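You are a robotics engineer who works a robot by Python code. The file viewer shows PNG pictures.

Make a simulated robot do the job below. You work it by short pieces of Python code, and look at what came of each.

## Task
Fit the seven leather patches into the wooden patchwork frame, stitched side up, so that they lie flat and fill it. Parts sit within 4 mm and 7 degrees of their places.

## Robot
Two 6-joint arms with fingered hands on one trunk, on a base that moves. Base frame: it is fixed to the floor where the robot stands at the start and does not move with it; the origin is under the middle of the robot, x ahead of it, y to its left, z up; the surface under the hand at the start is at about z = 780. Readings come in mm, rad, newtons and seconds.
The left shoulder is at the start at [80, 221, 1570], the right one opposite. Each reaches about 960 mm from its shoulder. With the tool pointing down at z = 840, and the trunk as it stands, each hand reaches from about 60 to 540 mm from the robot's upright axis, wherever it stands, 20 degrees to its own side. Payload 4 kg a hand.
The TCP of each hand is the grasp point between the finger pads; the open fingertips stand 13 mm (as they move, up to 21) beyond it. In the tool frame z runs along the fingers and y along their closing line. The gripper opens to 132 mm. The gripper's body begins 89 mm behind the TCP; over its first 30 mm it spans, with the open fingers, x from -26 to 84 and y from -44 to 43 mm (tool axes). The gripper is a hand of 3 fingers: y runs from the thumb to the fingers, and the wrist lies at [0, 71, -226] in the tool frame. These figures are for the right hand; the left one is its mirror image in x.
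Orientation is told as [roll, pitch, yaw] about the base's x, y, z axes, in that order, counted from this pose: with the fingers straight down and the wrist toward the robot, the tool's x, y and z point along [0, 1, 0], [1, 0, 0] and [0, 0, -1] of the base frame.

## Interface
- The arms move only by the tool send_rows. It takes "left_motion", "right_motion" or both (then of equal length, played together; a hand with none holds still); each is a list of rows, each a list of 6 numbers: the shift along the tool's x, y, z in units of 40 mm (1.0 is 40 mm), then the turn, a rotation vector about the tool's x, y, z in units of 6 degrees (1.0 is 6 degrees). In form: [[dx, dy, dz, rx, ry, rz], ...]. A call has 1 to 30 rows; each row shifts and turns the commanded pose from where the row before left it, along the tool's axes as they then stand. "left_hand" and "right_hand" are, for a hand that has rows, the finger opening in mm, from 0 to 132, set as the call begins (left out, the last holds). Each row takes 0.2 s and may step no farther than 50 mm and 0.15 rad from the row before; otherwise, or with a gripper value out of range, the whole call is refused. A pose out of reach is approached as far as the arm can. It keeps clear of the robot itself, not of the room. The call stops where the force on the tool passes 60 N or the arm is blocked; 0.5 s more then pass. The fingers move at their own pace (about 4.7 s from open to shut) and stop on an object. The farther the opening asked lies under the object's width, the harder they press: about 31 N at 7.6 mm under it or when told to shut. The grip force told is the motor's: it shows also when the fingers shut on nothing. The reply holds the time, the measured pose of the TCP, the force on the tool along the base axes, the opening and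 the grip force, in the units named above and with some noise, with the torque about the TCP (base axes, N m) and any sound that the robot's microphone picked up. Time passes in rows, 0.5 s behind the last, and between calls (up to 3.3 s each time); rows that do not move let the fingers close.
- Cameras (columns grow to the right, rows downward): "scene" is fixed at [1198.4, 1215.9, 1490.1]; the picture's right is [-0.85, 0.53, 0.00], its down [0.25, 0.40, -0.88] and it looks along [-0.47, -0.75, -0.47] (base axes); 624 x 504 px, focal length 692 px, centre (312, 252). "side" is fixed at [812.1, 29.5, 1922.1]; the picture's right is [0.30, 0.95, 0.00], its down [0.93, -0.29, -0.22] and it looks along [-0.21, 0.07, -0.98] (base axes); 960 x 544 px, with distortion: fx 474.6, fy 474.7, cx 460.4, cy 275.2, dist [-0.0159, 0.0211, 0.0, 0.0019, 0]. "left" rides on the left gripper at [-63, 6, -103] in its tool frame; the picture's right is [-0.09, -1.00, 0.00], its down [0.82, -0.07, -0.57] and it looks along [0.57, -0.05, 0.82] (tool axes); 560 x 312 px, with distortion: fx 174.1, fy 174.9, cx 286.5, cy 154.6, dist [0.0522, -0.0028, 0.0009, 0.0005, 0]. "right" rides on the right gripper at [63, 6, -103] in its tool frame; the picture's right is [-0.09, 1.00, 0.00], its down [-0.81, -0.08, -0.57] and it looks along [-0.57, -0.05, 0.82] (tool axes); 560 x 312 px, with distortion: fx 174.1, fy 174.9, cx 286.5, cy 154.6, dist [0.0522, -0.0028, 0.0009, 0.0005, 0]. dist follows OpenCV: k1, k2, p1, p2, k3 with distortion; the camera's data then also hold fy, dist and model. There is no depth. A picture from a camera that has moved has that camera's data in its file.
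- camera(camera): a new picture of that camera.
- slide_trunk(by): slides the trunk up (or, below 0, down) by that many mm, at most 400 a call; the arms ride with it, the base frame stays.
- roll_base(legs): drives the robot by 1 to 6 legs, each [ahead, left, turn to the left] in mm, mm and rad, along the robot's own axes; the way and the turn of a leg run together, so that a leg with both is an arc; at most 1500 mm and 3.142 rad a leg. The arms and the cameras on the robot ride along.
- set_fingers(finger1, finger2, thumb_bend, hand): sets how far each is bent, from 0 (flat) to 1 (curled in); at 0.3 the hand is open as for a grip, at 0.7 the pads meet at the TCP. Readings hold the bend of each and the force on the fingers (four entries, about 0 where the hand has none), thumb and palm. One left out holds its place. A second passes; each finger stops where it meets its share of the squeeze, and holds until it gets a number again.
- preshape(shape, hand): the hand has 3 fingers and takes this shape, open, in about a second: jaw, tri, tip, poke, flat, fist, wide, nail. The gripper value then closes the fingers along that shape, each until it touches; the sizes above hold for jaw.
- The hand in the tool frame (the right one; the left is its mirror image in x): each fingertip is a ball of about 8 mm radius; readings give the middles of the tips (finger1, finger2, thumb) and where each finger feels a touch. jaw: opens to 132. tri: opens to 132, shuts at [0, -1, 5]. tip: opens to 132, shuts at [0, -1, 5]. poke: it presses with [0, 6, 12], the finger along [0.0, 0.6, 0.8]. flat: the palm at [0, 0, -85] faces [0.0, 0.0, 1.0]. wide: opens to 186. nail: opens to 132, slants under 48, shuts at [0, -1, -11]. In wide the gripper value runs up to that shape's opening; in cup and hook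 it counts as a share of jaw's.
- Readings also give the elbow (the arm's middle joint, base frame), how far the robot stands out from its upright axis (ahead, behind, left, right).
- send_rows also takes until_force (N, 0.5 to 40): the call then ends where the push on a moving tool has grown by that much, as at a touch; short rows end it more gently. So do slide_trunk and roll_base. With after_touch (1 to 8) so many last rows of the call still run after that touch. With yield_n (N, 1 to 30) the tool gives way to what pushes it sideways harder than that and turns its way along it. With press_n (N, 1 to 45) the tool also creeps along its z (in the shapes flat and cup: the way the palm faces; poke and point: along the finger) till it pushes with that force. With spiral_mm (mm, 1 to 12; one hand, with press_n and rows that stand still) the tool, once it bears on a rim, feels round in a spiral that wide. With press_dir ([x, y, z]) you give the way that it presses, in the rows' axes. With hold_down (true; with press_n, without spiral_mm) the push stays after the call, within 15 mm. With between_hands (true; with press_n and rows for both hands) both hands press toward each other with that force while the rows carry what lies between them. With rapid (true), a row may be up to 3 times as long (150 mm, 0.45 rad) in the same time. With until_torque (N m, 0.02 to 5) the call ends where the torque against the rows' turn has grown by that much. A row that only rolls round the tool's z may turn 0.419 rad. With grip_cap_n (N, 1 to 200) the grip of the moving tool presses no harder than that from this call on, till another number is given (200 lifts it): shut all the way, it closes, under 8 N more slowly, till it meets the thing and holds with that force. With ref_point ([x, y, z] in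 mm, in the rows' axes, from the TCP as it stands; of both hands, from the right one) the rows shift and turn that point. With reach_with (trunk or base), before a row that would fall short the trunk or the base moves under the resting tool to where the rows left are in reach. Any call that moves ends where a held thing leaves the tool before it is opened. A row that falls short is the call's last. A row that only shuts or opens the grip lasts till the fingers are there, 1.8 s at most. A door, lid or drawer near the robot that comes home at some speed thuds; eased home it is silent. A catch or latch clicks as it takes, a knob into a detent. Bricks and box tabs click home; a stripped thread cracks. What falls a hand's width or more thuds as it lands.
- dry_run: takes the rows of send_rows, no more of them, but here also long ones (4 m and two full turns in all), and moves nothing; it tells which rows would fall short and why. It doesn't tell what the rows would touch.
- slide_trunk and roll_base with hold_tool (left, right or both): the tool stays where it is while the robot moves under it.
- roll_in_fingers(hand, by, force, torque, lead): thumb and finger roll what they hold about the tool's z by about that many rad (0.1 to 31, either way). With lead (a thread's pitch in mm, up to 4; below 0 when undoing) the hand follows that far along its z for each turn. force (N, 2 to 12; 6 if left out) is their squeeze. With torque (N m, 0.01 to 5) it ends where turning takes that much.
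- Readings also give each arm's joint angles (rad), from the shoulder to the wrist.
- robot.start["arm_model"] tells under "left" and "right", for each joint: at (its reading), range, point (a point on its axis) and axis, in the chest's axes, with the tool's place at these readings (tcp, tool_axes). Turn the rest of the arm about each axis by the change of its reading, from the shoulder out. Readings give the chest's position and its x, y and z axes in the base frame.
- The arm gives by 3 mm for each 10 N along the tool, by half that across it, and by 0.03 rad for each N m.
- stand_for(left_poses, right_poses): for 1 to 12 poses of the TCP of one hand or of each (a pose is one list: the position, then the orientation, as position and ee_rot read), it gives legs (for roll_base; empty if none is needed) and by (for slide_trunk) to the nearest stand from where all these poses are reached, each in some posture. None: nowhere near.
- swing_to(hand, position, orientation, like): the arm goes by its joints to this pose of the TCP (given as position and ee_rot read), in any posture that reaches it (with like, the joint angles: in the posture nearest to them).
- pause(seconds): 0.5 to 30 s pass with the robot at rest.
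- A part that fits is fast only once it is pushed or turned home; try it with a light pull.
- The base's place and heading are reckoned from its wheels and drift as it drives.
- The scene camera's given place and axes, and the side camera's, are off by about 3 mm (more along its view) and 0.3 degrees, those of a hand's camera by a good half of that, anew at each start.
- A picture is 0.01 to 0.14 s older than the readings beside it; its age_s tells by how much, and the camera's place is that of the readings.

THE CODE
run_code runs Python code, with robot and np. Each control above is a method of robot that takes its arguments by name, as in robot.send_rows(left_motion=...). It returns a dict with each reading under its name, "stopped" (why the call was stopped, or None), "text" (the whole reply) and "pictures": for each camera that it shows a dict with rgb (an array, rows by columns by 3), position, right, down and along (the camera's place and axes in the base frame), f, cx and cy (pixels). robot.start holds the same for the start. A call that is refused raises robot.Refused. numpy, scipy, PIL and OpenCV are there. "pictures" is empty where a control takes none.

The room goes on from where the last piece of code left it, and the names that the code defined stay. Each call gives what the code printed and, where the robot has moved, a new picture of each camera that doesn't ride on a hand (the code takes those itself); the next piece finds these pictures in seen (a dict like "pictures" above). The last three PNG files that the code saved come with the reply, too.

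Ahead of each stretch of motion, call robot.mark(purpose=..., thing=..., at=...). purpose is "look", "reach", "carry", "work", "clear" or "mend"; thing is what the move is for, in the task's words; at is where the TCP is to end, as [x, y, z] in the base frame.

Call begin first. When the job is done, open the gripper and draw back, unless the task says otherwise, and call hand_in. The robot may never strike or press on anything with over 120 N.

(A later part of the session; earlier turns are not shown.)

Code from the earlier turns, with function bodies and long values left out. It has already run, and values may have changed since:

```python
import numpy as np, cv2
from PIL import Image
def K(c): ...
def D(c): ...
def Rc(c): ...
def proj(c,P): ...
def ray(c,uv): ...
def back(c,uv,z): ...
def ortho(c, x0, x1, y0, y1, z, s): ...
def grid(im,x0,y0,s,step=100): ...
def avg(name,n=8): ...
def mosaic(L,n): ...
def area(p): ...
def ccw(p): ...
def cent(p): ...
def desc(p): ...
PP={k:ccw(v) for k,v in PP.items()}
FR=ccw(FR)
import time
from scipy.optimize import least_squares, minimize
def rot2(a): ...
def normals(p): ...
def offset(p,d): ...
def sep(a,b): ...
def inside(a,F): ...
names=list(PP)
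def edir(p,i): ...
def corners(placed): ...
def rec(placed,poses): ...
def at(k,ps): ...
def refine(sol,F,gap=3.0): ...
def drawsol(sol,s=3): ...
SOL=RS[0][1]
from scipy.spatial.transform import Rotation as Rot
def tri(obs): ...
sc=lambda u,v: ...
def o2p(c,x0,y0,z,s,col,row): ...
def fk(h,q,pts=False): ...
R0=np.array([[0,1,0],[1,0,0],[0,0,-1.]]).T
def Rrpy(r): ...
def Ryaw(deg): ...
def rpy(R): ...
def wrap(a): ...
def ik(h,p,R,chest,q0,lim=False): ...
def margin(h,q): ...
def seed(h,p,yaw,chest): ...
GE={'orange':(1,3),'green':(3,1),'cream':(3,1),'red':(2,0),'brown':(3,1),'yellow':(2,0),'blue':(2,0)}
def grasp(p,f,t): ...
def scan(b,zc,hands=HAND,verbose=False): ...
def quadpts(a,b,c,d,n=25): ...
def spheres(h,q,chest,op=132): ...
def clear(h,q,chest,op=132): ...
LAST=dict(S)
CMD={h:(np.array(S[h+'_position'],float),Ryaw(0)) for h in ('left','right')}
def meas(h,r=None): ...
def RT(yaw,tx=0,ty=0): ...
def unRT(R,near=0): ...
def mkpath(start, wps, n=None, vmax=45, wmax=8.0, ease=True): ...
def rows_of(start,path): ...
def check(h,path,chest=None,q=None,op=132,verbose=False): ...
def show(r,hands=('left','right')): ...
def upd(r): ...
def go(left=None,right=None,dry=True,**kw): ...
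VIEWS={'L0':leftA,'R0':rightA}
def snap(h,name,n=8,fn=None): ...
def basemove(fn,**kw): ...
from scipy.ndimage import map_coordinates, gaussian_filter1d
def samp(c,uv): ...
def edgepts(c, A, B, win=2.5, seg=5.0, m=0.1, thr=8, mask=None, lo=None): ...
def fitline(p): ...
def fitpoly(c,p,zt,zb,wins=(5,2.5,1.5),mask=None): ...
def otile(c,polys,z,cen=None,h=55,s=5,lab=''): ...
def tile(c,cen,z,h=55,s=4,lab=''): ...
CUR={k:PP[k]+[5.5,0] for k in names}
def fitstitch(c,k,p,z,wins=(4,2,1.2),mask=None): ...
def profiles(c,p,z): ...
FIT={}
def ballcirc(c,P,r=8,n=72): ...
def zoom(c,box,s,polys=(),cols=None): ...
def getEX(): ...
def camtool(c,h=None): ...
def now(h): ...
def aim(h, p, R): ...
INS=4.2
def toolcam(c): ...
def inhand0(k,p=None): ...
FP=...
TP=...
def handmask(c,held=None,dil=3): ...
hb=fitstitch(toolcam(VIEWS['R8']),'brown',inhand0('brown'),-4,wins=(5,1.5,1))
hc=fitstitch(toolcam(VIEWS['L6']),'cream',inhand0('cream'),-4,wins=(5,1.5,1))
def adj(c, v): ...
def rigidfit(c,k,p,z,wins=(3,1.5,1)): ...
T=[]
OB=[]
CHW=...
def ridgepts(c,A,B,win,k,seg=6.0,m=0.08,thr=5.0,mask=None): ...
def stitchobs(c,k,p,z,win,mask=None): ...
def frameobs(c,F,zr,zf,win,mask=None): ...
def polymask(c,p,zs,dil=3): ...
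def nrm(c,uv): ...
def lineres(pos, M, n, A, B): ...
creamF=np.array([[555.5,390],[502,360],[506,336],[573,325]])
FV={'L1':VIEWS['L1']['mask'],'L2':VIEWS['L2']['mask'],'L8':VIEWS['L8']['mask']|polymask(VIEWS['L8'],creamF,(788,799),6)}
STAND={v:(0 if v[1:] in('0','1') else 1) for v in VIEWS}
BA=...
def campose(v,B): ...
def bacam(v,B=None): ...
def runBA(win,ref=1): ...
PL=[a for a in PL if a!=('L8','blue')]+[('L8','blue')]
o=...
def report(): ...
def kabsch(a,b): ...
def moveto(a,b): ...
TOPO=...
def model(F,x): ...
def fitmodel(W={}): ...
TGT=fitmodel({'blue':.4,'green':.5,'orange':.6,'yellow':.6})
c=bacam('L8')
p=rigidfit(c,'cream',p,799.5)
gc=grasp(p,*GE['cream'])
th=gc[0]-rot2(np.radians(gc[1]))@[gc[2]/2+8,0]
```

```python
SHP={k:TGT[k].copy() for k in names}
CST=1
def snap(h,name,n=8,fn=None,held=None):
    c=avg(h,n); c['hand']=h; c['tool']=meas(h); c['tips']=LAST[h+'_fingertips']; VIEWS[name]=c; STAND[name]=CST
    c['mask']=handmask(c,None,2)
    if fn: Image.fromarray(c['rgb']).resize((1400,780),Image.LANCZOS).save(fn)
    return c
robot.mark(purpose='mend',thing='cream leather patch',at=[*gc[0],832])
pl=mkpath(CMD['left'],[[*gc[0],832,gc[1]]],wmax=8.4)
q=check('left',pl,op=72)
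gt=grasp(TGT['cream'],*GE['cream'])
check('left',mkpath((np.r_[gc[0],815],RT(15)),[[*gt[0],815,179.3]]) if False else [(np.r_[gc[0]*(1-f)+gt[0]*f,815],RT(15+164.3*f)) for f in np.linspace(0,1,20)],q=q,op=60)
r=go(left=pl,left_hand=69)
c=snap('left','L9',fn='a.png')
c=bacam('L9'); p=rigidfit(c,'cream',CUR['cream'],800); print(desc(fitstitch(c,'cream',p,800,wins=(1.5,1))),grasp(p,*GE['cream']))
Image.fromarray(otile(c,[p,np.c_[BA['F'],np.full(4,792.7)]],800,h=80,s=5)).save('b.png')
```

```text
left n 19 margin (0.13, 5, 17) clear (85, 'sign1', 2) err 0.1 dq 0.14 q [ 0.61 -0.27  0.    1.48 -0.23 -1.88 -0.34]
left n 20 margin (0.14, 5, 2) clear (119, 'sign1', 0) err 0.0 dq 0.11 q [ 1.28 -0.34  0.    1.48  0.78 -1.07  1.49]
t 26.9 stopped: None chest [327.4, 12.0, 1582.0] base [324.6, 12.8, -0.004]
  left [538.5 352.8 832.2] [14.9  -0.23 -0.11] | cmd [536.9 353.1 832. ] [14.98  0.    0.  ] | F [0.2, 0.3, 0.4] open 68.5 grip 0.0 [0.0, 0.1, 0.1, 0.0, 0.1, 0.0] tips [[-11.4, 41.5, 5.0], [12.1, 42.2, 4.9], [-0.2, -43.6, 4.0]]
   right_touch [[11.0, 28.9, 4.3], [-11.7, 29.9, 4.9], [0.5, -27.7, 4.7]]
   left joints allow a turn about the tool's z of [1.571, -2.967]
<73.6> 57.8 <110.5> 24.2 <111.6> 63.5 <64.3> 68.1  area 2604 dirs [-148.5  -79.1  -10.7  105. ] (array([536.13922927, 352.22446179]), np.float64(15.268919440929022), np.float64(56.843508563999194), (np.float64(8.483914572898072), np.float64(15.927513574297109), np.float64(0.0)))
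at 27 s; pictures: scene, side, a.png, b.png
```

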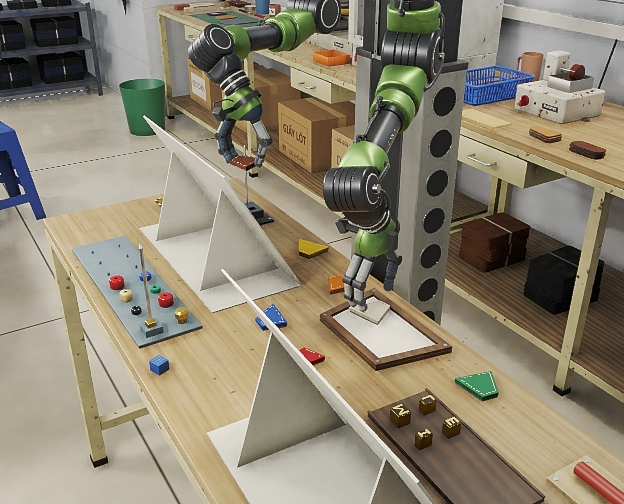

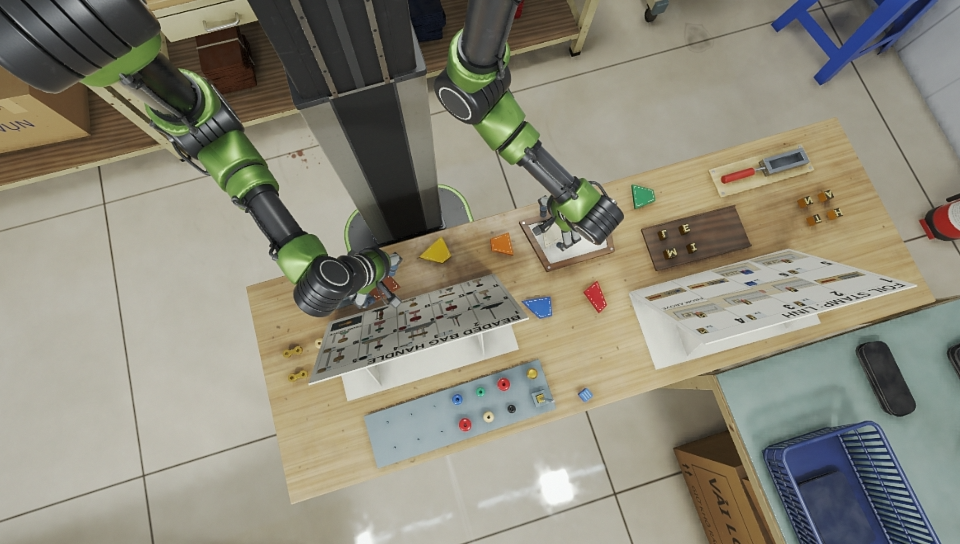

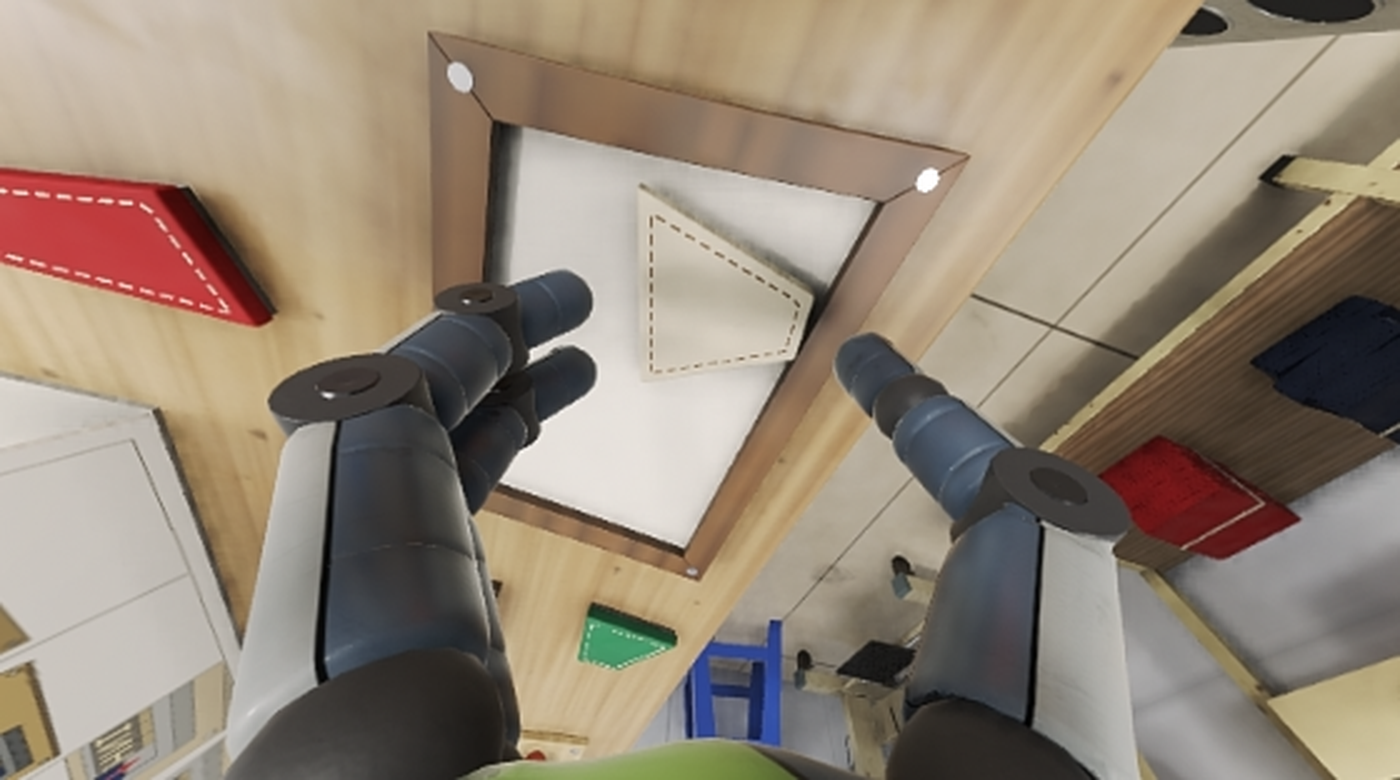

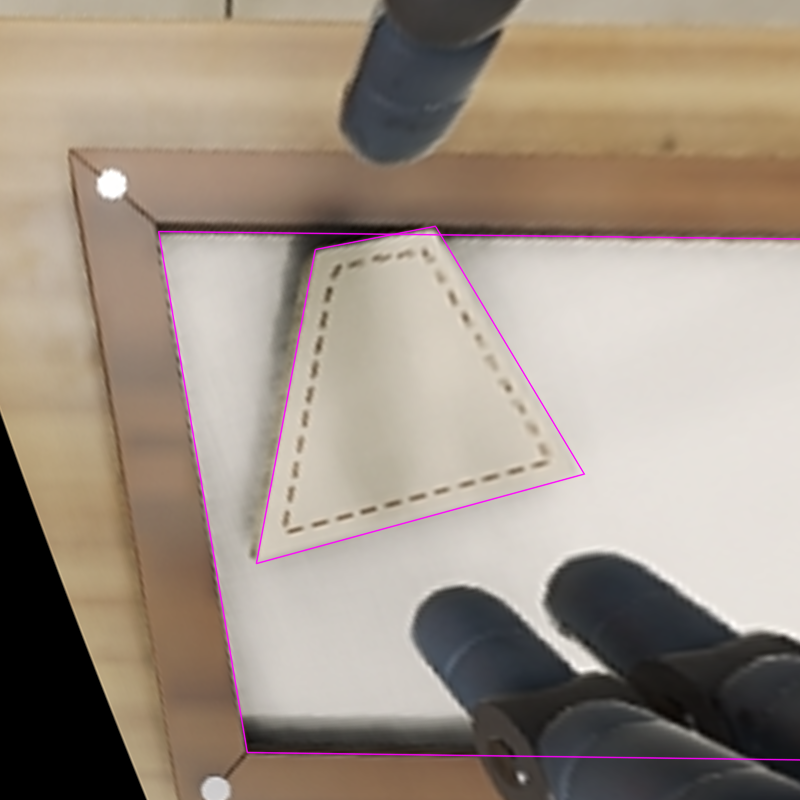

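```python
def poledge(c,A,B,out,sign,win,seg=8.0,m=0.04,thr=8,mask=None):
    # step of luminance of given sign when going along 3D direction out
    A=np.array(A,float);B=np.array(B,float); n=max(2,int(np.linalg.norm(B-A)/seg)); ts=np.linspace(m,1-m,n+1); res=[]; H,W=c['rgb'].shape[:2]
    s=np.arange(-win-1.5,win+1.51,.1)
    for t0,t1 in zip(ts[:-1],ts[1:]):
        P=A+np.linspace(t0,t1,13)[:,None]*(B-A)
        if ((P-c['position'])@c['along']).min()<20: continue
        uv=proj(c,P); d=uv[-1]-uv[0]; d/=np.linalg.norm(d); nn=np.array([-d[1],d[0]])
        if (proj(c,P[6]+out)[0]-uv[6])@nn<0: nn=-nn
        if uv[:,0].min()<4 or uv[:,1].min()<4 or uv[:,0].max()>W-5 or uv[:,1].max()>H-5: continue
        if mask is not None and mask[np.round(uv[:,1]).astype(int),np.round(uv[:,0]).astype(int)].any(): continue
        pr=samp(c,uv[:,None]+s[None,:,None]*nn).mean(0)@np.array([.35,.45,.2])
        g=sign*gaussian_filter1d(pr,4,order=1,mode='nearest')*10
        ok=np.abs(s)<=win; i=np.argmax(np.where(ok,g,0))
        if g[i]<thr or not(ok[i-1] and ok[i+1]): continue
        res.append(uv[6]+nn*s[i])
    return np.array(res).reshape(-1,2)
def screwobs(c,P,mask,win=5):
    if (P-c['position'])@c['along']<20: return None
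    uv=proj(c,P)[0]; H,W=c['rgb'].shape[:2]
    if not(8<uv[0]<W-8 and 7<uv[1]<H-8): return None
    ring=proj(c,P+np.array([[4,0,0],[-4,0,0],[0,4,0],[0,-4,0.]])).round().astype(int).clip(0,[W-1,H-1])
    if mask[ring[:,1],ring[:,0]].any(): return None
    cen=P[:2].copy()
    for it in range(3):
        t=ortho(c,cen[0]-win,cen[0]+win+.01,cen[1]-win,cen[1]+win+.01,P[2],6)[...,2].astype(float); n=t.shape[0]
        X,Y=np.meshgrid(np.arange(n)/6-win,np.arange(t.shape[1])/6-win,indexing='ij'); rr=np.hypot(X,Y)
        bg=np.median(t[(rr>4)&(rr<5)]); pk=np.percentile(t[rr<4.5],92)
        if pk-bg<25: return None
        w=np.clip((t-bg)/(pk-bg)*2.5-.75,0,1)*(rr<4.7); cen=cen+[(w*X).sum()/w.sum(),(w*Y).sum()/w.sum()]
    return proj(c,np.r_[cen,P[2]])
def rimobs(c,B,win,mask):
    out=[]; z=B['z'][1]
    for nm,F,sg in (('F',B['F'],-1),('O',offset(B['F'],B['w']),1)):
        N=normals(F)*sg
        for i in range(4):
            a,b=F[i],F[(i+1)%4]; sl=(c['position'][:2]-a)@N[i]/(c['position'][2]-z)
            if -0.02<sl<(0.35 if nm=='F' else .15): continue
            e=poledge(c,[*a,z],[*b,z],np.r_[N[i],0],-1 if sl>0 else 1,win,mask=mask)
            if len(e): out.append((nm,i,int(sl>0),e))
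    for i in range(4):
        e=screwobs(c,np.r_[B['S'][i],z+.4],mask)
        if e is not None: out.append(('S',i,0,e))
    return out
BA['w']=15.; BA['S']=offset(BA['F'],7.8); BA['b']=np.array([.3,0.])
EXTRA={'creamF':('cream',CUR['cream'].copy())}; XL=[('L8','creamF'),('L9','creamF')]
BA['X']={n:p for n,(k,p) in EXTRA.items()}; BA['z'][2]=800.
def rimres(B,cp,nm,i,vis,n,cache):
    z=B['z'][1]
    if nm=='S':
        q=cp[1]@(np.r_[B['S'][i],z+.4]-cp[0]); return (n[0,:2]-q[:2]/q[2])*174*1.5
    if (nm,vis) not in cache: cache[nm,vis]=offset(B['F'],B['b'][0]*vis if nm=='F' else B['w']-B['b'][1]*vis)
    F=cache[nm,vis]; return lineres(*cp,n,np.r_[F[i],z],np.r_[F[(i+1)%4],z])*.7
def rmove(p,v): c0=p.mean(0); return (p-c0)@rot2(v[2]).T+c0+v[:2]
def runBA(win,ref=1,nfev=10):
    vs=sorted({v for v,k in PL+XL}|set(FV)); obs=[]; fo=[]; xs=list(BA['X'])
    for v,k in PL:
        c=bacam(v); E=stitchobs(c,k,BA['P'][k],BA['z'][0],win,c['mask'])
        obs+=[(v,k,i,0,nrm(c,e)) for i,e in enumerate(E) if len(e)]
    for v,x in XL:
        c=bacam(v); E=stitchobs(c,EXTRA[x][0],BA['X'][x],BA['z'][2],win,c['mask'])
        obs+=[(v,x,i,2,nrm(c,e)) for i,e in enumerate(E) if len(e)]
    for v in FV:
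        c=bacam(v); fo+=[(v,nm,i,vis,nrm(c,e)) for nm,i,vis,e in rimobs(c,BA,win,FV[v])]
    sts=[s for s in BA['st'] if s!=ref]; X0=dict(BA['X'])
    def pack(B): return np.concatenate([B['P'][k].ravel() for k in names]+[B['F'].ravel(),B['z'],B['ex']['left'],B['ex']['right'],[B['w']],B['b'],B['S'].ravel()]+[B['st'][s] for s in sts]+[np.zeros(3*len(xs))]+[B['v'].get(v,np.zeros(6)) for v in vs])
    def unpack(x):
        o1=90+3*len(sts); o=o1+3*len(xs); P={k:x[8*i:8*i+8].reshape(4,2) for i,k in enumerate(names)}
        return {'P':P,'F':x[56:64].reshape(4,2),'z':x[64:67],'ex':{'left':x[67:73],'right':x[73:79]},'w':x[79],'b':x[80:82],'S':x[82:90].reshape(4,2),'st':{ref:np.zeros(3),**{s:x[90+3*i:93+3*i] for i,s in enumerate(sts)}},'X':{n:moveto(P[EXTRA[n][0]],rmove(X0[n],x[o1+3*i:o1+3*i+3])) for i,n in enumerate(xs)},'v':{v:x[o+6*i:o+6+6*i] for i,v in enumerate(vs)}}
    x0=pack(BA); nn=[0]
    def res(x):
        B=unpack(x); Q={k:offset(p,-INS) for k,p in {**B['P'],**B['X']}.items()}; cp={v:campose(v,B) for v in vs}; r=[]; cache={}
        for v,k,i,zi,n in obs: r.append(lineres(*cp[v],n,np.r_[Q[k][i],B['z'][zi]],np.r_[Q[k][(i+1)%4],B['z'][zi]])/.25)
        for v,nm,i,vis,n in fo: r.append(rimres(B,cp[v],nm,i,vis,n,cache)/.25)
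        r=np.concatenate(r); r=r/(1+(r/1.5)**2)**.25; nn[0]=len(r)
        pr=[B['ex'][h]/[2,2,3,.004,.004,.004] for h in B['ex']]+[B['v'][v]/[.8,.8,.8,.002,.002,.002] for v in vs]+[B['st'][s]/[8,8,.01] for s in sts]+[(x[:64]-x0[:64])/10,(x[82:90]-x0[82:90])/10,B['b']/.5,[(B['z'][0]-790.8)/.7]]
        return np.concatenate([r]+pr)
    o=least_squares(res,x0,x_scale='jac',max_nfev=nfev); BA.update(unpack(o.x))
    print('n',nn[0],'rms px',(np.sqrt(np.mean(o.fun[:nn[0]]**2))*.25).round(3)); return o
FV['L9']=VIEWS['L9']['mask']|polymask(bacam('L9'),CUR['cream'],(789,800),5)
PL+=[('L9','red')]
t0=time.time()
for w in (2.5,1.2): o=runBA(w)
report(); print(BA['w'],BA['b'],[inside(s[None],BA['F']).round(1) for s in BA['S']],time.time()-t0)
print(BA['v']['L9'],BA['v']['L8'])
TGT=fitmodel({'blue':.4,'green':.5,'orange':.6,'yellow':.6})
# wall height from the floor edge
for v in ('L1','L2','L8','L9'):
    c=bacam(v); F=BA['F']; N=normals(F)
    for i in range(4):
        sl=-(c['position'][:2]-F[i])@N[i]/(c['position'][2]-BA['z'][1])
        if sl>.3:
            e=poledge(c,[*F[i],BA['z'][1]-3.5],[*F[(i+1)%4],BA['z'][1]-3.5],np.r_[-N[i],0],1,2,mask=FV[v],thr=30)
            if len(e): print(v,i,round(sl,2),'wall',(-(back(c,e,BA['z'][1])[:,:2]-F[i])@N[i]/sl).round(1))
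```

```text
n 823 rms px 0.094
n 835 rms px 0.088
orange <107.5> 54.6 <67.5> 58.8 <79.8> 48.6 <105.2> 29.4  area 2173 dirs [ 59.9 172.4 -87.4 -12.7] [529.9 228.7]
green <69.8> 58.2 <104.1> 29.3 <114.5> 54.3 <71.7> 66.3  area 2535 dirs [  95.2  171.1 -123.3  -15. ] [518.4 609.4]
yellow <127.3> 28.3 <102.1> 56.5 <72.4> 77.0 <58.2> 60.3  area 2752 dirs [ 111.2 -171.   -63.4   58.5] [501.   69.2]
blue <121.6> 30.6 <100.1> 46.8 <83.9> 70.3 <54.4> 59.8  area 2414 dirs [ 85.7 165.7 -98.2  27.4] [706.  266.1]
red <79.5> 27.2 <116.0> 64.2 <68.5> 44.2 <96.0> 62.2  area 2150 dirs [ 116.4 -179.6  -68.1   15.9] [723.7 403.2]
cream <74.0> 58.1 <110.0> 24.5 <111.8> 64.0 <64.2> 68.3  area 2634 dirs [ 142.6 -147.5  -79.2   36.6] [838.4 313.9]
brown <107.8> 56.7 <76.5> 66.3 <75.4> 60.0 <100.3> 38.0  area 2952 dirs [  85.7 -170.9  -66.2   13.5] [ 885.9 -274.8]
F <100.4> 150.5 <100.4> 112.6 <79.6> 191.2 <79.6> 112.7  area 18938 dirs [ 89.3 168.9 -90.8   9.7] [[614.1, 324.1], [616.0, 474.5], [505.5, 496.3], [502.9, 305.1]]
[791.1  793.58 798.89] {'left': array([ 0.3434, -1.4447,  0.7006, -0.0035, -0.0003,  0.0002]), 'right': array([-0.5857, -0.495 ,  2.9838,  0.0013,  0.0001, -0.0009])} {1: array([0., 0., 0.]), 0: array([ 4.8572153 ,  0.8727171 , -0.00220455])}
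15.385516280700852 [0.07553766 0.06096773] [array([ -7.9, 153. , 118.7,  -7.8]), array([ -7.8,  -7.9, 118.6, 153.1]), array([118.6,  -7.9,  -7.8, 198.8]), array([118.4, 198.5,  -7.5,  -7.7])] 15.569648742675781
[-0.20384794 -0.20501102  0.13656753 -0.00108006 -0.00072829  0.00048125] [ 0.04646538  0.34059992 -0.31846135 -0.00055338 -0.00000486 -0.00048856]
gap 1.48 rim clearance 1.14
[[ 0.04  0.01 -0.03 -0.05 -0.04 -0.03  0.01  0.03]
 [-0.02  0.13 -0.08 -0.    0.06 -0.11  0.01  0.03]
 [-0.12  0.07 -0.03  0.01  0.05 -0.   -0.03 -0.06]
 [-0.04  0.01  0.03 -0.01 -0.   -0.   -0.06  0.05]
 [-0.   -0.01 -0.   -0.01 -0.03 -0.   -0.03  0.01]
 [ 0.01  0.05 -0.01 -0.03 -0.01 -0.03  0.01  0.05]
 [-0.02  0.08 -0.02  0.02  0.01 -0.03  0.05  0.02]]
L1 0 0.9 wall [5.  5.  4.8 4.8 4.8 4.8 4.8 4.9 4.9 4.9 4.9 4.9 4.9 4.6 4.6 5.  4.7 5. ]
L1 1 0.95 wall [4.9 4.9 4.6 4.9 4.9 5.2 5.2 5.2 4.9 4.8 4.8 4.8 4.8 5.1]
L2 1 0.66 wall [5.  4.8 5.  5.  5.2 4.9 5.1 5.1 5.1 5.2 5.2 5.3]
L8 0 0.43 wall [5.4 5.3 5.3 5.3 5.3 5.2 5.2 5.2 5.2 5.1 5.1 5.3 5.3 5.3 5.2 5.2 5.2 5.3]
L9 1 1.35 wall [5.2 5.2 5.3 5.3 5.3 5.3 5.3 5.2 5.4 5.3 5.3 5.3 5.5]
L9 2 0.41 wall [5.4 5.1 5.3 5.3 5.3 5.2 5.2 5.5 5.1 5.1 5.3 5.3 5.5 5.5 5.8 5.7 5.6]
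at 27 s; pictures: none, as the robot has not moved
```

```python
SHP={k:TGT[k].copy() for k in names}
ZS,ZR,ZP=BA['z']
def bnow(v):
    # tool pose from a view with its fitted correction
    c=VIEWS[v]; B=dict(BA); B['ex']={c['hand']:np.zeros(6)}; return camtool(bacam(v,B))
def aimv(v,p,R):
    h=VIEWS[v]['hand']; pm,Rm=bnow(v); pc,Rcm=CMD[h]; return np.r_[np.array(p)+pc-pm,unRT(R@Rm.T@Rcm,unRT(Rcm)[0])]
CUR['cream']=BA['X']['creamF']; gc=grasp(CUR['cream'],*GE['cream']); print(gc,bnow('L9')[0])
ey=rot2(np.radians(gc[1]))[:,0]; ex=rot2(np.radians(gc[1]))[:,1]
W=[aimv('L9',[*(gc[0]+ey*s+ex*1.0),z],RT(gc[1])) for s,z in ((2,824),(3,815),(4,810),(8,809),(12,808.8),(16,807.5),(19,805.5),(20,804))]
robot.mark(purpose='mend',thing='cream leather patch',at=list(W[-1][:3]))
r=go(left=[(w[:3],RT(*w[3:])) for w in W],until_force=6)
c=snap('left','L10',fn='a.png')
c=bacam('L10'); p=rigidfit(c,'cream',CUR['cream']+ey*13.5,ZP,wins=(5,2,1)); print(grasp(p,*GE['cream']),bnow('L10')[0])
```

```text
(array([536.71023818, 352.8867031 ]), np.float64(14.997004618532475), np.float64(56.980906140051616), (np.float64(8.586245197999176), np.float64(15.821621699569334), np.float64(0.0))) [538.72095783 352.95795325 831.87877695]
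t 29.4 stopped: stopped in row 8 (left hand): the force on the tool changed by as much as was asked; the commanded pose now lies on the row's line, as far along as the tool got chest [326.1, 13.9, 1582.6] base [324.6, 12.8, -0.004]
  left [550.9 358.8 806.8] [15.3   0.4   0.29] | cmd [550.9 358.8 806.8] [15.3   0.4   0.29] | F [-0.5, 0.2, 0.0] open 67.3 grip 0.0 [0.0, 0.0, 0.0, 0.0, 0.4, 0.0] tips [[-11.4, 41.5, 5.0], [12.1, 42.2, 4.9], [-0.3, -41.5, 4.5]]
   left_touch [None, None, [-0.3, -35.6, 8.5]]
   right_touch [[11.1, 28.8, 5.0], [-12.4, 29.8, 5.3], [0.8, -28.5, 4.4]]
   left joints allow a turn about the tool's z of [1.745, -2.967]
   stopped in row 8 (left hand) the force on the tool changed by as much as was asked; the commanded pose now lies on the row's line, as far along as the tool got
(array([546.6476753 , 355.69460823]), np.float64(15.17236373144096), np.float64(56.98090614005184), (np.float64(8.586245197999347), np.float64(15.821621699569278), np.float64(0.0))) [551.3343051  359.07001122 808.02381229]
at 30 s; pictures: scene, side, a.png
```

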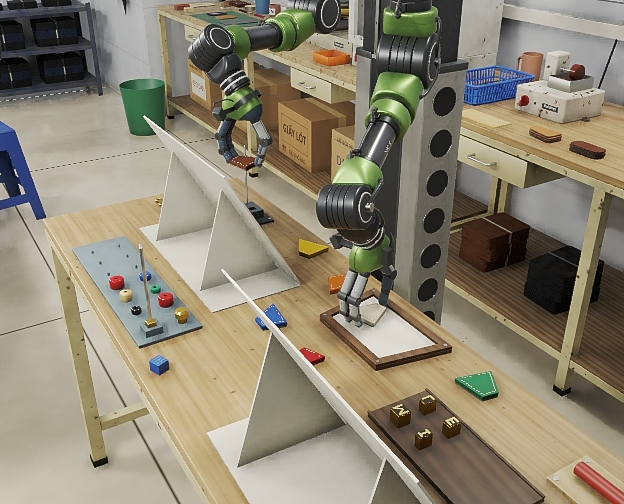

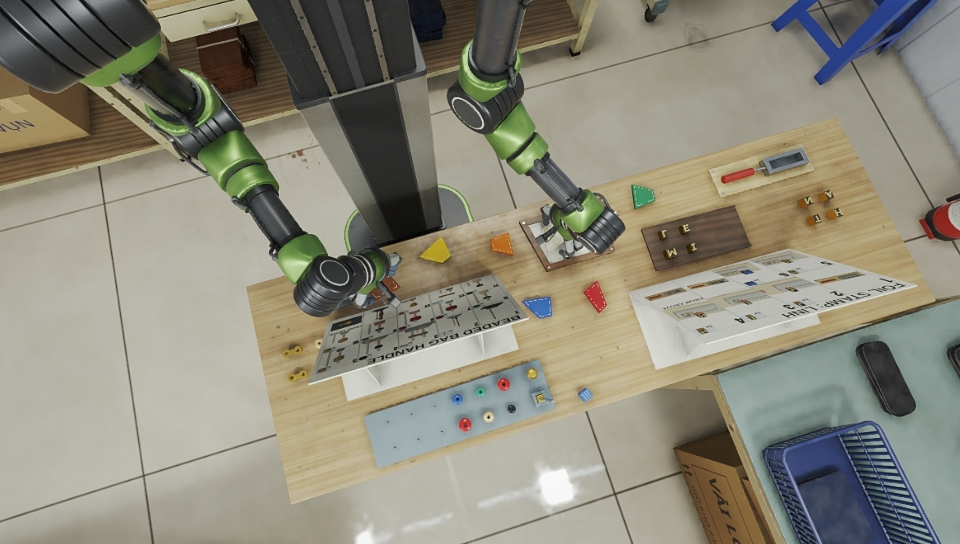

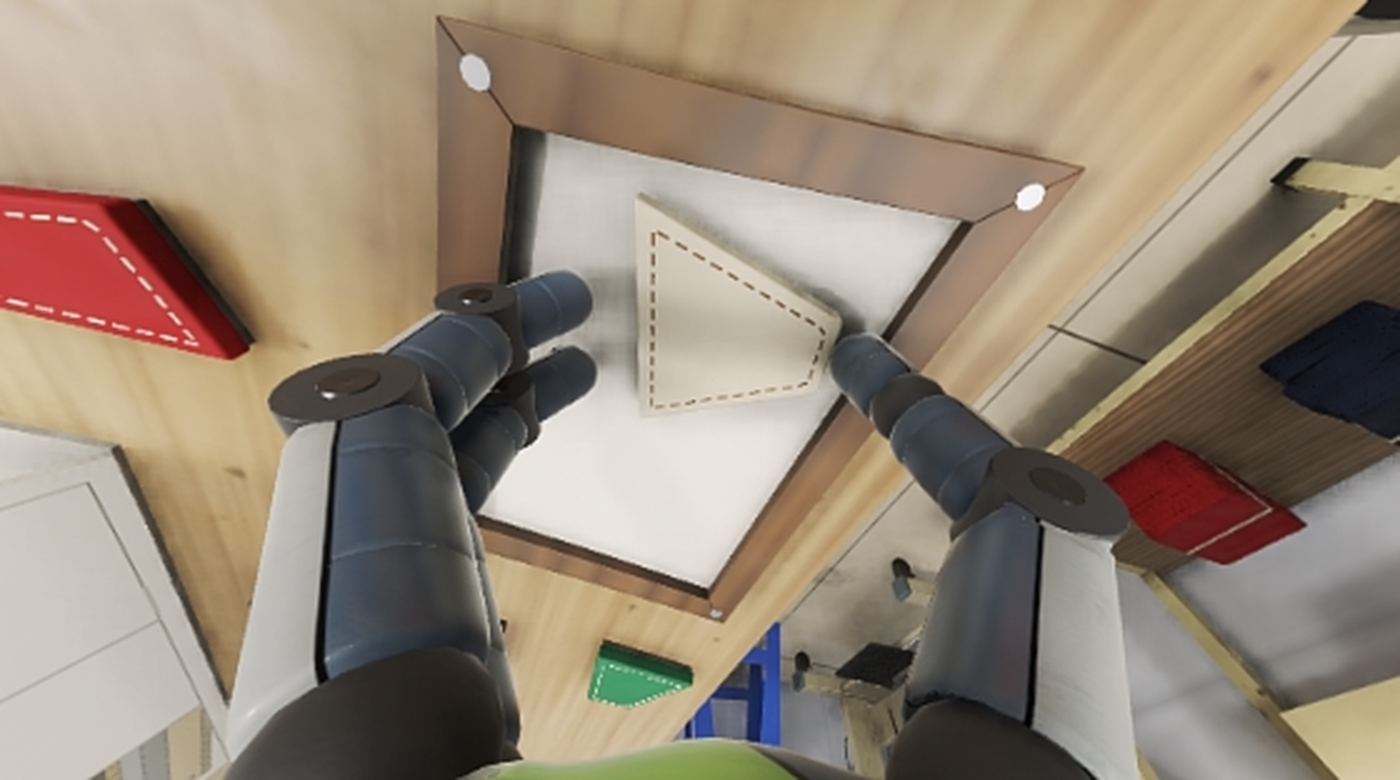

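```python
PLACED={}
def locate(v,held=None,loose={},wins=(3,1.5,1.0),sig=(2,2,1),upd=True,psig=.6,verbose=True):
    c0=VIEWS[v]; P={**PLACED,**loose}; ks=list(P); P0={k:P[k].copy() for k in ks}; x=np.zeros(6+3*len(ks))
    m0=handmask(c0,held,2); BA['v'][v]=np.zeros(6)
    for win in wins:
        c=bacam(v); m=m0.copy()
        for k in ks: m|=polymask(c,P[k],(ZR,ZP),2)
        fo=[(nm,i,vis,nrm(c,e)) for nm,i,vis,e in rimobs(c,BA,win,m)]
        so=[(j,i,nrm(c,e)) for j,k in enumerate(ks) for i,e in enumerate(stitchobs(c,k,P[k],ZP,win,m0)) if len(e)]
        nn=[0]
        def res(x):
            BA['v'][v]=x[:6]; cp=campose(v,BA); cache={}; r=[rimres(BA,cp,*f,cache)/.25 for f in fo]
            Q=[offset(rmove(P0[k],x[6+3*j:9+3*j]),-INS) for j,k in enumerate(ks)]
            r+=[lineres(*cp,n,np.r_[Q[j][i],ZP],np.r_[Q[j][(i+1)%4],ZP])/.25 for j,i,n in so]
            r=np.concatenate(r); r=r/(1+(r/1.5)**2)**.25; nn[0]=len(r)
            return np.concatenate([r,x[:6]/[*sig,.003,.003,.003]]+[x[6+3*j:9+3*j]/(np.array([1,1,.025])*(5 if k in loose else psig)) for j,k in enumerate(ks)])
        o=least_squares(res,x,x_scale='jac'); x=o.x; BA['v'][v]=x[:6].copy()
        P={k:rmove(P0[k],x[6+3*j:9+3*j]) for j,k in enumerate(ks)}
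    if verbose: print(' locate',v,'n',nn[0],'rms',(np.sqrt(np.mean(o.fun[:nn[0]]**2))*.25).round(3),'cam',x[:3].round(2),np.degrees(x[3:6]).round(2),{k:[*x[6+3*j:8+3*j].round(2).tolist(),round(float(np.degrees(x[8+3*j])),2)] for j,k in enumerate(ks)})
    if upd:
        for k in PLACED: PLACED[k]=P[k]
    return P
P=locate('L10',loose={'cream':p}); gc=grasp(P['cream'],*GE['cream']); print(gc,bnow('L10')[0])
W=[aimv('L10',[*(gc[0]+ey*s+ex*1.0),z],RT(gc[1])) for s,z in ((9,806.5),(9.5,804))]
r=go(left=[(w[:3],RT(*w[3:])) for w in W])
print(now('left')[0])
r=go(left=[CMD['left']]*3,left_hand=45,grip_cap_n=10)
c=snap('left','L11',fn='a.png')
P=locate('L11',loose={'cream':P['cream']+ey*9.5}); print(grasp(P['cream'],*GE['cream']),bnow('L11')[0],unRT(bnow('L11')[1]))
```

```text
locate L10 n 121 rms 0.097 cam [-0.81 -0.65 -0.34] [ 0.02  0.01 -0.02] {'cream': [1.03, -0.49, 0.02]}
(array([547.67942943, 355.20042948]), np.float64(15.19284561837377), np.float64(56.9809061400515), (np.float64(8.586245197999034), np.float64(15.821621699569505), np.float64(0.0))) [552.34131481 358.63597302 807.89924152]
t 30.5 stopped: None chest [326.1, 13.7, 1582.7] base [324.6, 12.8, -0.004]
  left [556.5 358.2 804.5] [14.84 -0.06 -0.17] | cmd [555.2 358.8 802.9] [15.15  0.16  0.04] | F [-1.3, 0.2, 0.7] open 69.3 grip 0.1 [0.0, 0.1, 0.0, 0.1, 0.1, 0.1] tips [[-11.4, 41.5, 5.0], [12.1, 42.2, 4.9], [0.1, -44.0, 3.7]]
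   right_touch [[11.4, 28.2, 5.2], [-12.1, 30.1, 5.5], [-0.5, -27.7, 4.4]]
   left joints allow a turn about the tool's z of [1.745, -2.967]
[557.67326873 357.02325054 803.8491143 ]
t 32.1 stopped: None chest [326.0, 13.7, 1582.7] base [324.6, 12.8, -0.004]
  left [556.4 358.1 804.4] [14.84 -0.17 -0.17] | cmd [555.2 358.8 802.9] [15.15  0.16  0.04] | F [0.2, -0.8, -0.8] open 53.5 grip 10.0 [5.1, 4.5, 0.1, 0.1, 9.6, 0.0] tips [[-11.5, 35.3, 4.5], [11.3, 34.0, 5.5], [-0.2, -35.6, 2.4]]
   left_mean force [0.02, -0.24, 0.05]
   left_touch [[-11.4, 28.8, 4.4], [10.7, 27.7, 5.6], [0.0, -29.3, 4.0]]
   right_mean force [-0.01, -0.08, -0.27]
   right_touch [[11.4, 28.9, 4.3], [-11.5, 30.5, 4.6], [0.6, -28.7, 4.2]]
   left joints allow a turn about the tool's z of [1.745, -2.967]
 locate L11 n 113 rms 0.131 cam [-0.41  1.45  0.74] [-0.12  0.06 -0.09] {'cream': [0.95, -0.05, 0.37]}
(array([557.81107604, 357.61382798]), np.float64(15.561698302624917), np.float64(56.9809061400515), (np.float64(8.586245197999403), np.float64(15.821621699569107), np.float64(0.0))) [557.23028551 358.74448925 804.11005122] [14.82744012 -0.09591281 -0.09565051]
at 32 s; pictures: scene, side, a.png
```

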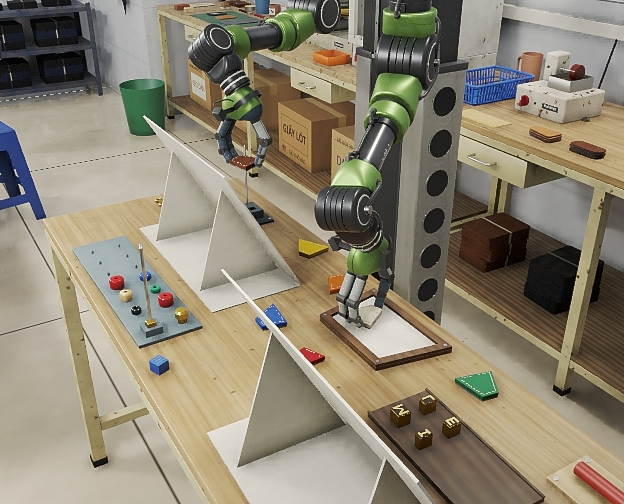

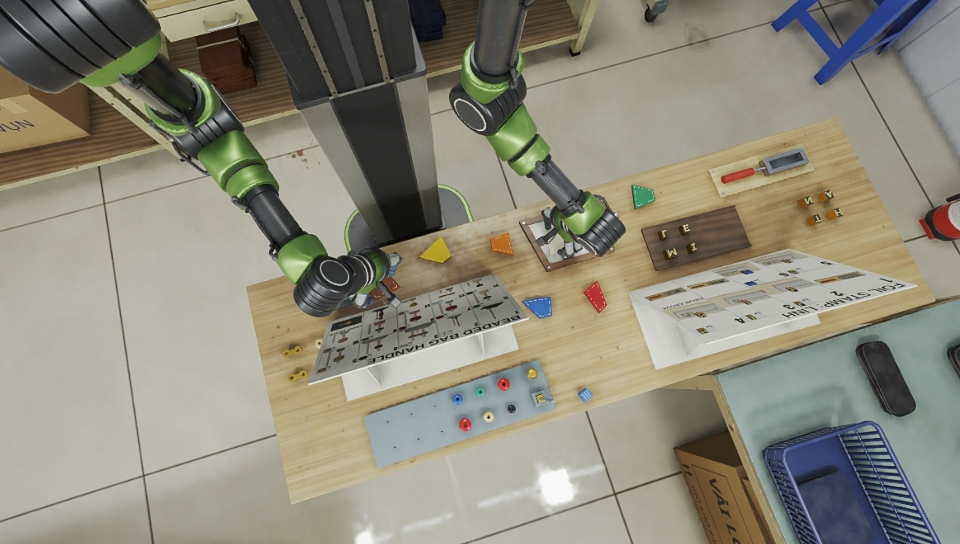

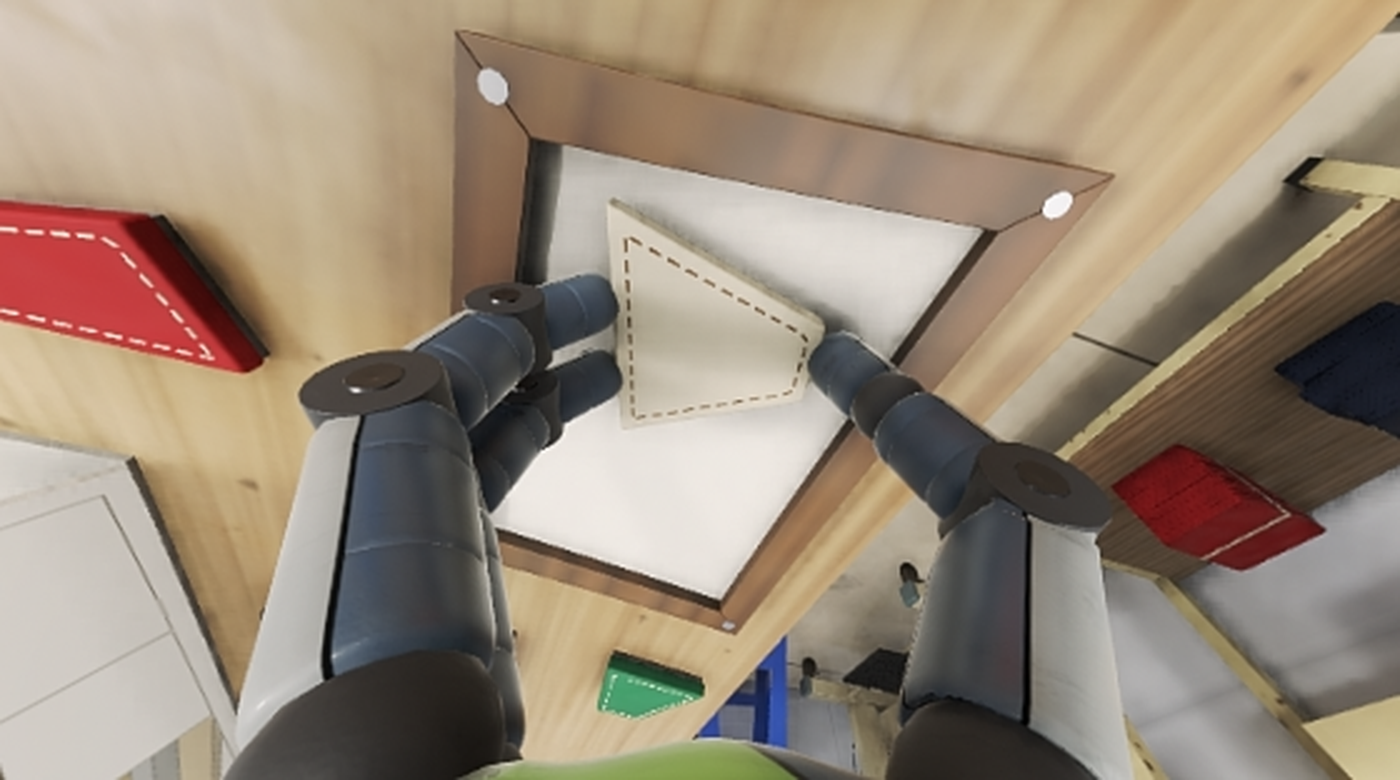

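```python
HELD={}
def fitheld(v,k,tilt_sig=1.0,verbose=True,init=None):
    c0=VIEWS[v]; h=c0['hand']; c=adj(toolcam(c0),BA['ex'][h]); M=Rc(c); p0=inhand0(k,SHP[k]); q0=offset(p0,-INS)
    x=np.array([0,0,-5.,0,0,0]) if init is None else init.copy()
    def tf(x,p): return np.c_[p,np.zeros(4)]@cv2.Rodrigues(x[3:])[0].T+x[:3]
    for win in (4,1.5,1):
        Q=tf(x,q0); E=[ridgepts(c,Q[i],Q[(i+1)%4],win,k,seg=5,thr=5 if k in('cream','yellow') else 9) for i in range(4)]
        N=[nrm(c,e) if len(e) else np.zeros((0,3)) for e in E]
        def res(x):
            Q=tf(x,q0); r=np.concatenate([lineres(c['position'],M,N[i],Q[i],Q[(i+1)%4]) for i in range(4)])/.2
            return np.r_[r/(1+(r/1.5)**2)**.25,np.degrees(x[3:5])/tilt_sig]
        o=least_squares(res,x,x_scale='jac'); x=o.x
    if verbose: print(' held',k,'xyz',x[:3].round(2),'rot',np.degrees(x[3:]).round(2),'rms',(np.sqrt(np.mean(o.fun[:-2]**2))*.2).round(3),[len(e) for e in E])
    HELD[h]={'k':k,'x':x,'P':tf(x,p0)@R0,'flat':tf(x,p0)[:,:2],'n':R0.T@cv2.Rodrigues(x[3:])[0][:,2]}
    return HELD[h]
TH=10.4
def heldworld(v):
    p,R=bnow(v); H=HELD[VIEWS[v]['hand']]; top=H['P']@R.T+p; return top,top-TH*(R@H['n'])
def putpose(h,target,z,tx=0,ty=0):
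    # TCP pose, at height z and with that lean, that has the held patch's underside over target
    H=HELD[h]; k=H['k']; yaw=grasp(target,*GE[k])[1]
    for i in range(3):
        R=RT(yaw,tx,ty); b=(H['P']-8*H['n'])@R.T; th,t=kabsch(b[:,:2],target); yaw+=np.degrees(th)
    return np.r_[t,z],RT(yaw,tx,ty)
def status(v,target,fn='a.png'):
    c0=VIEWS[v]; h=c0['hand']; k=HELD[h]['k']; fitheld(v,k,init=HELD[h]['x']); locate(v,held=HELD[h]['flat'])
    top,bot=heldworld(v); mid=(top*.25+bot*.75)[:,:2]; th,t=kabsch(mid,target); p,R=bnow(v)
    print(' tcp',p.round(2),unRT(R).round(2),'| to go',(target.mean(0)-mid.mean(0)).round(2),'deg',np.degrees(th).round(2),'| underside over floor',(bot[:,2]-(ZP-TH)).round(1))
    print(' gaps: rim',inside(mid,BA['F']).round(1),{o:round(float(sep(mid,q)),1) for o,q in PLACED.items() if sep(mid,q)<8})
    c=bacam(v); dn=lambda P:proj(c,np.vstack([np.linspace(P[i],P[(i+1)%4],12) for i in range(4)]))
    polys=[dn(top),dn(np.c_[BA['F'],np.full(4,ZR)])]+[dn(np.c_[q,np.full(4,ZP)]) for q in PLACED.values()]
    if fn: Image.fromarray(zoom(c,(110,0,470,250),4,polys)).save(fn)
fitheld('L11','cream')
p,R=putpose('left',TGT['cream'],816); y=unRT(R,180)[0]; print(p,y)
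off=CMD['left'][0]-bnow('L11')[0]; print(off)
robot.mark(purpose='carry',thing='cream leather patch',at=[p[0],p[1],808])
s=CMD['left'][0]
pl=mkpath(CMD['left'],[[s[0],s[1],s[2]+7,15.15]],n=1)
pl+=mkpath(pl[-1],[[552,390,815,75],[*(p+off),y]],wmax=8.0)
check('left',pl,op=60)
r=go(left=pl)
snap('left','L12'); status('L12',TGT['cream'])
```

```text
held cream xyz [ 0.24 -1.63 -4.43] rot [ 0.36 -0.31  0.81] rms 0.101 [8, 3, 9, 9]
[534.47235967 427.64481041 816.        ] 178.42882749476763
[-2.07451556  0.04420776 -1.20929274]
left n 23 margin (0.14, 5, 3) clear (112, 'sign1', 0) err 0.2 dq 0.09 q [ 1.28 -0.34  0.    1.48  0.78 -1.08  1.47]
t 37.3 stopped: None chest [325.7, 13.6, 1582.7] base [324.6, 12.8, -0.004]
  left [534.7 429.1 815.4] [178.08   0.57  -0.11] | cmd [532.4 427.7 814.8] [178.43   0.     0.  ] | F [0.0, -0.8, 0.5] open 53.0 grip 9.7 [5.1, 4.6, 0.1, 0.0, 9.7, 0.0] tips [[-11.5, 35.3, 4.5], [11.3, 34.0, 5.5], [-0.2, -35.6, 2.4]]
   left_touch [[-12.1, 29.3, 5.1], [11.3, 28.5, 4.6], [0.4, -29.2, 4.2]]
   right_touch [[10.7, 28.5, 5.1], [-11.9, 29.8, 5.2], [-0.5, -28.0, 3.7]]
   left joints allow a turn about the tool's z of [4.887, -0.698]
 held cream xyz [ 0.29 -1.68 -4.49] rot [ 0.28 -0.06  0.8 ] rms 0.074 [8, 3, 9, 9]
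 locate L12 n 88 rms 0.141 cam [1.22 0.47 0.52] [ 0.06  0.05 -0.09] {}
 tcp [536.94 427.5  815.76] [178.19   0.6   -0.06] | to go [-2.58  0.07] deg 0.25 | underside over floor [12.2 12.7 12.6 12. ]
 gaps: rim [49.4 28.9  3.6 90.7] {}
at 37 s; pictures: scene, side, a.png
```

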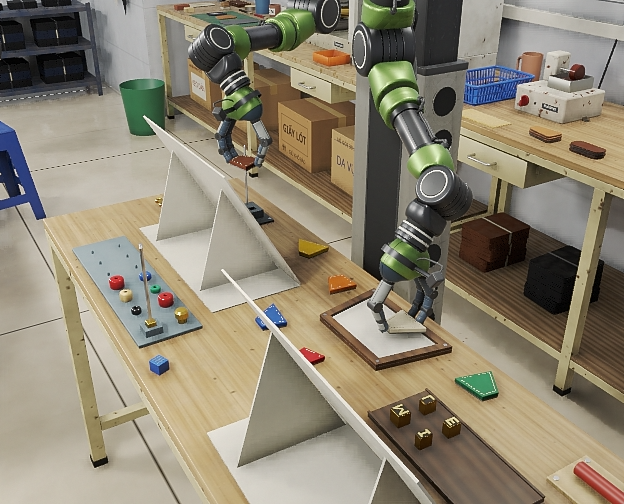

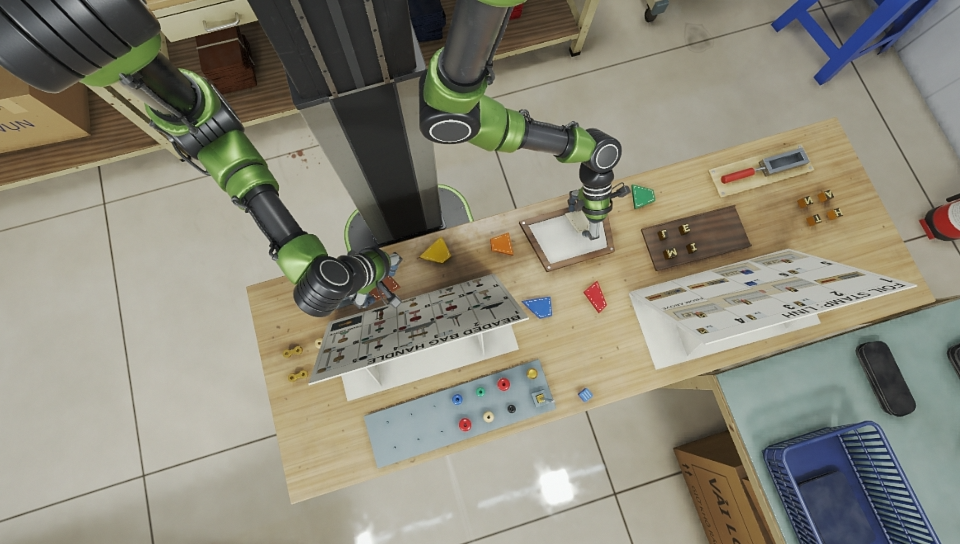

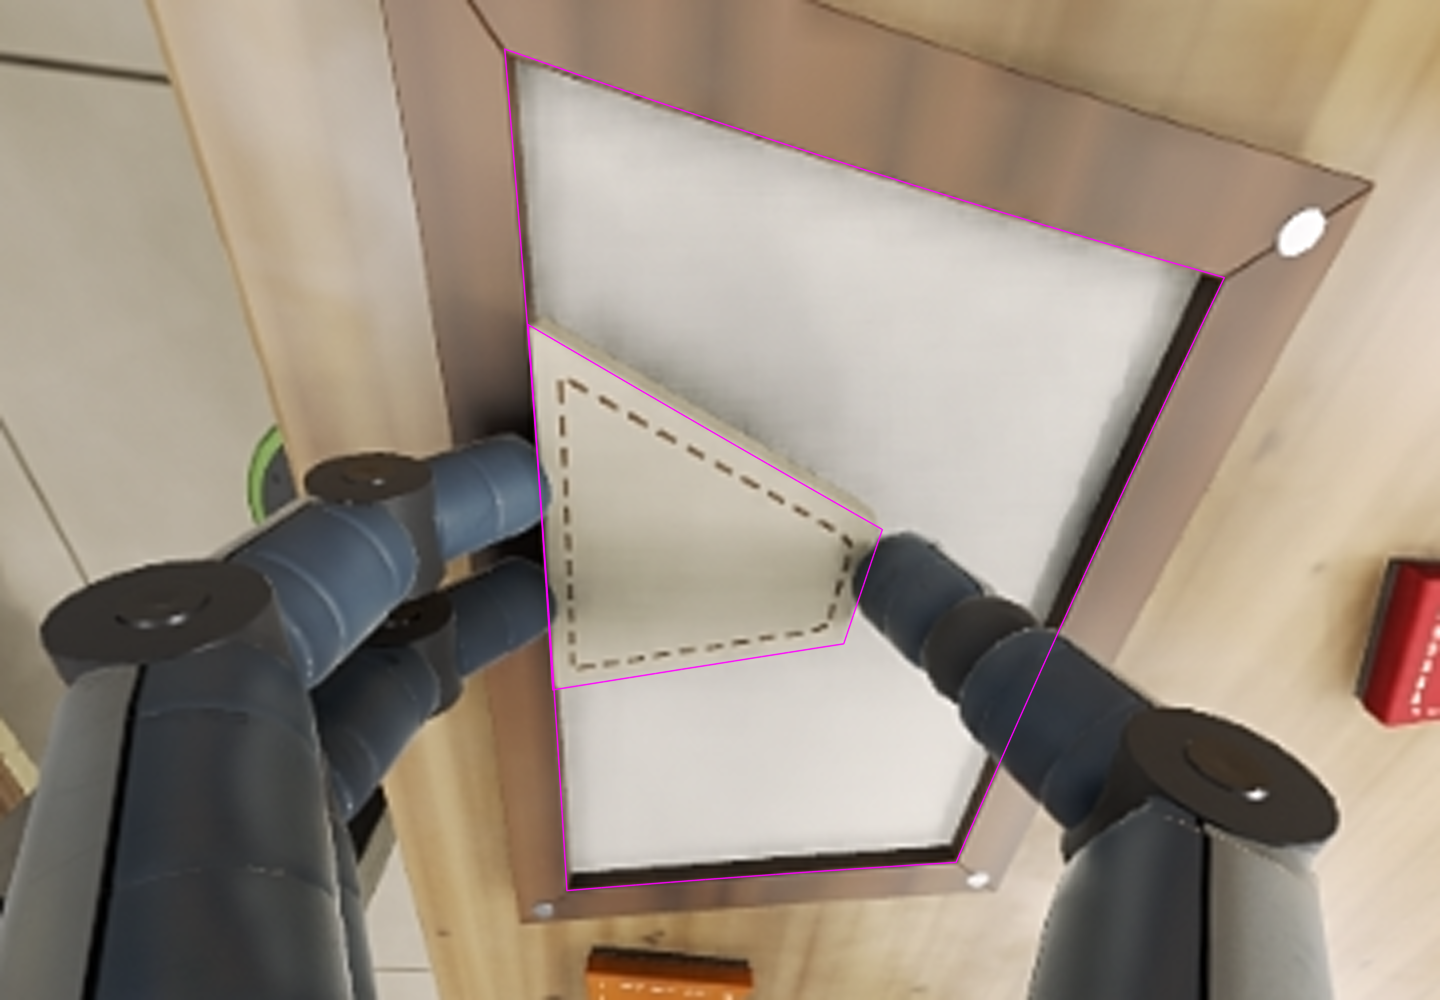

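```python
def lower(v,target,z,tx=0,ty=0,n=3,uf=4,extra=(0,0,0)):
    h=VIEWS[v]['hand']; p,R=putpose(h,target,z,tx,ty); w=aimv(v,p+extra,R)
    print(' step',(w[:3]-CMD[h][0]).round(2))
    return go(**{h:mkpath(CMD[h],[w],n=n,ease=False)},**({'until_force':uf} if uf else {}))
tg=TGT['cream']+[-.1,-.2]
r=lower('L12',tg,806.3,tx=-3.3)
snap('left','L13'); status('L13',tg)
```

```text
step [-1.83 -0.14 -9.46]
t 38.3 stopped: None chest [325.8, 13.5, 1582.7] base [324.6, 12.8, -0.004]
  left [534.4 429.  806.3] [178.25  -3.5    0.23] | cmd [530.6 427.5 805.3] [178.68  -3.9    0.05] | F [1.7, -0.2, 1.3] open 53.0 grip 9.3 [7.3, 4.5, 0.1, 0.0, 10.2, 0.0] tips [[-11.5, 35.3, 4.5], [11.3, 34.0, 5.5], [0.0, -35.3, 3.9]]
   left_touch [[-12.4, 30.2, 7.8], [11.1, 27.5, 5.0], [0.3, -29.5, 3.8]]
   right_touch [[10.5, 28.5, 4.5], [-11.7, 30.7, 4.7], [-0.7, -27.7, 4.3]]
   left joints allow a turn about the tool's z of [5.061, -0.698]
 held cream xyz [ 0.24 -1.67 -4.5 ] rot [ 0.24 -0.02  0.86] rms 0.079 [8, 3, 9, 9]
 locate L13 n 84 rms 0.115 cam [0.31 0.88 0.64] [-0.05  0.11 -0.05] {}
 tcp [535.45 426.91 806.89] [178.26  -3.4    0.2 ] | to go [-0.4   0.49] deg 0.12 | underside over floor [5.4 2.  1.7 5. ]
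 gaps: rim [51.8 30.   1.4 90.4] {}
at 38 s; pictures: scene, side, a.png
```

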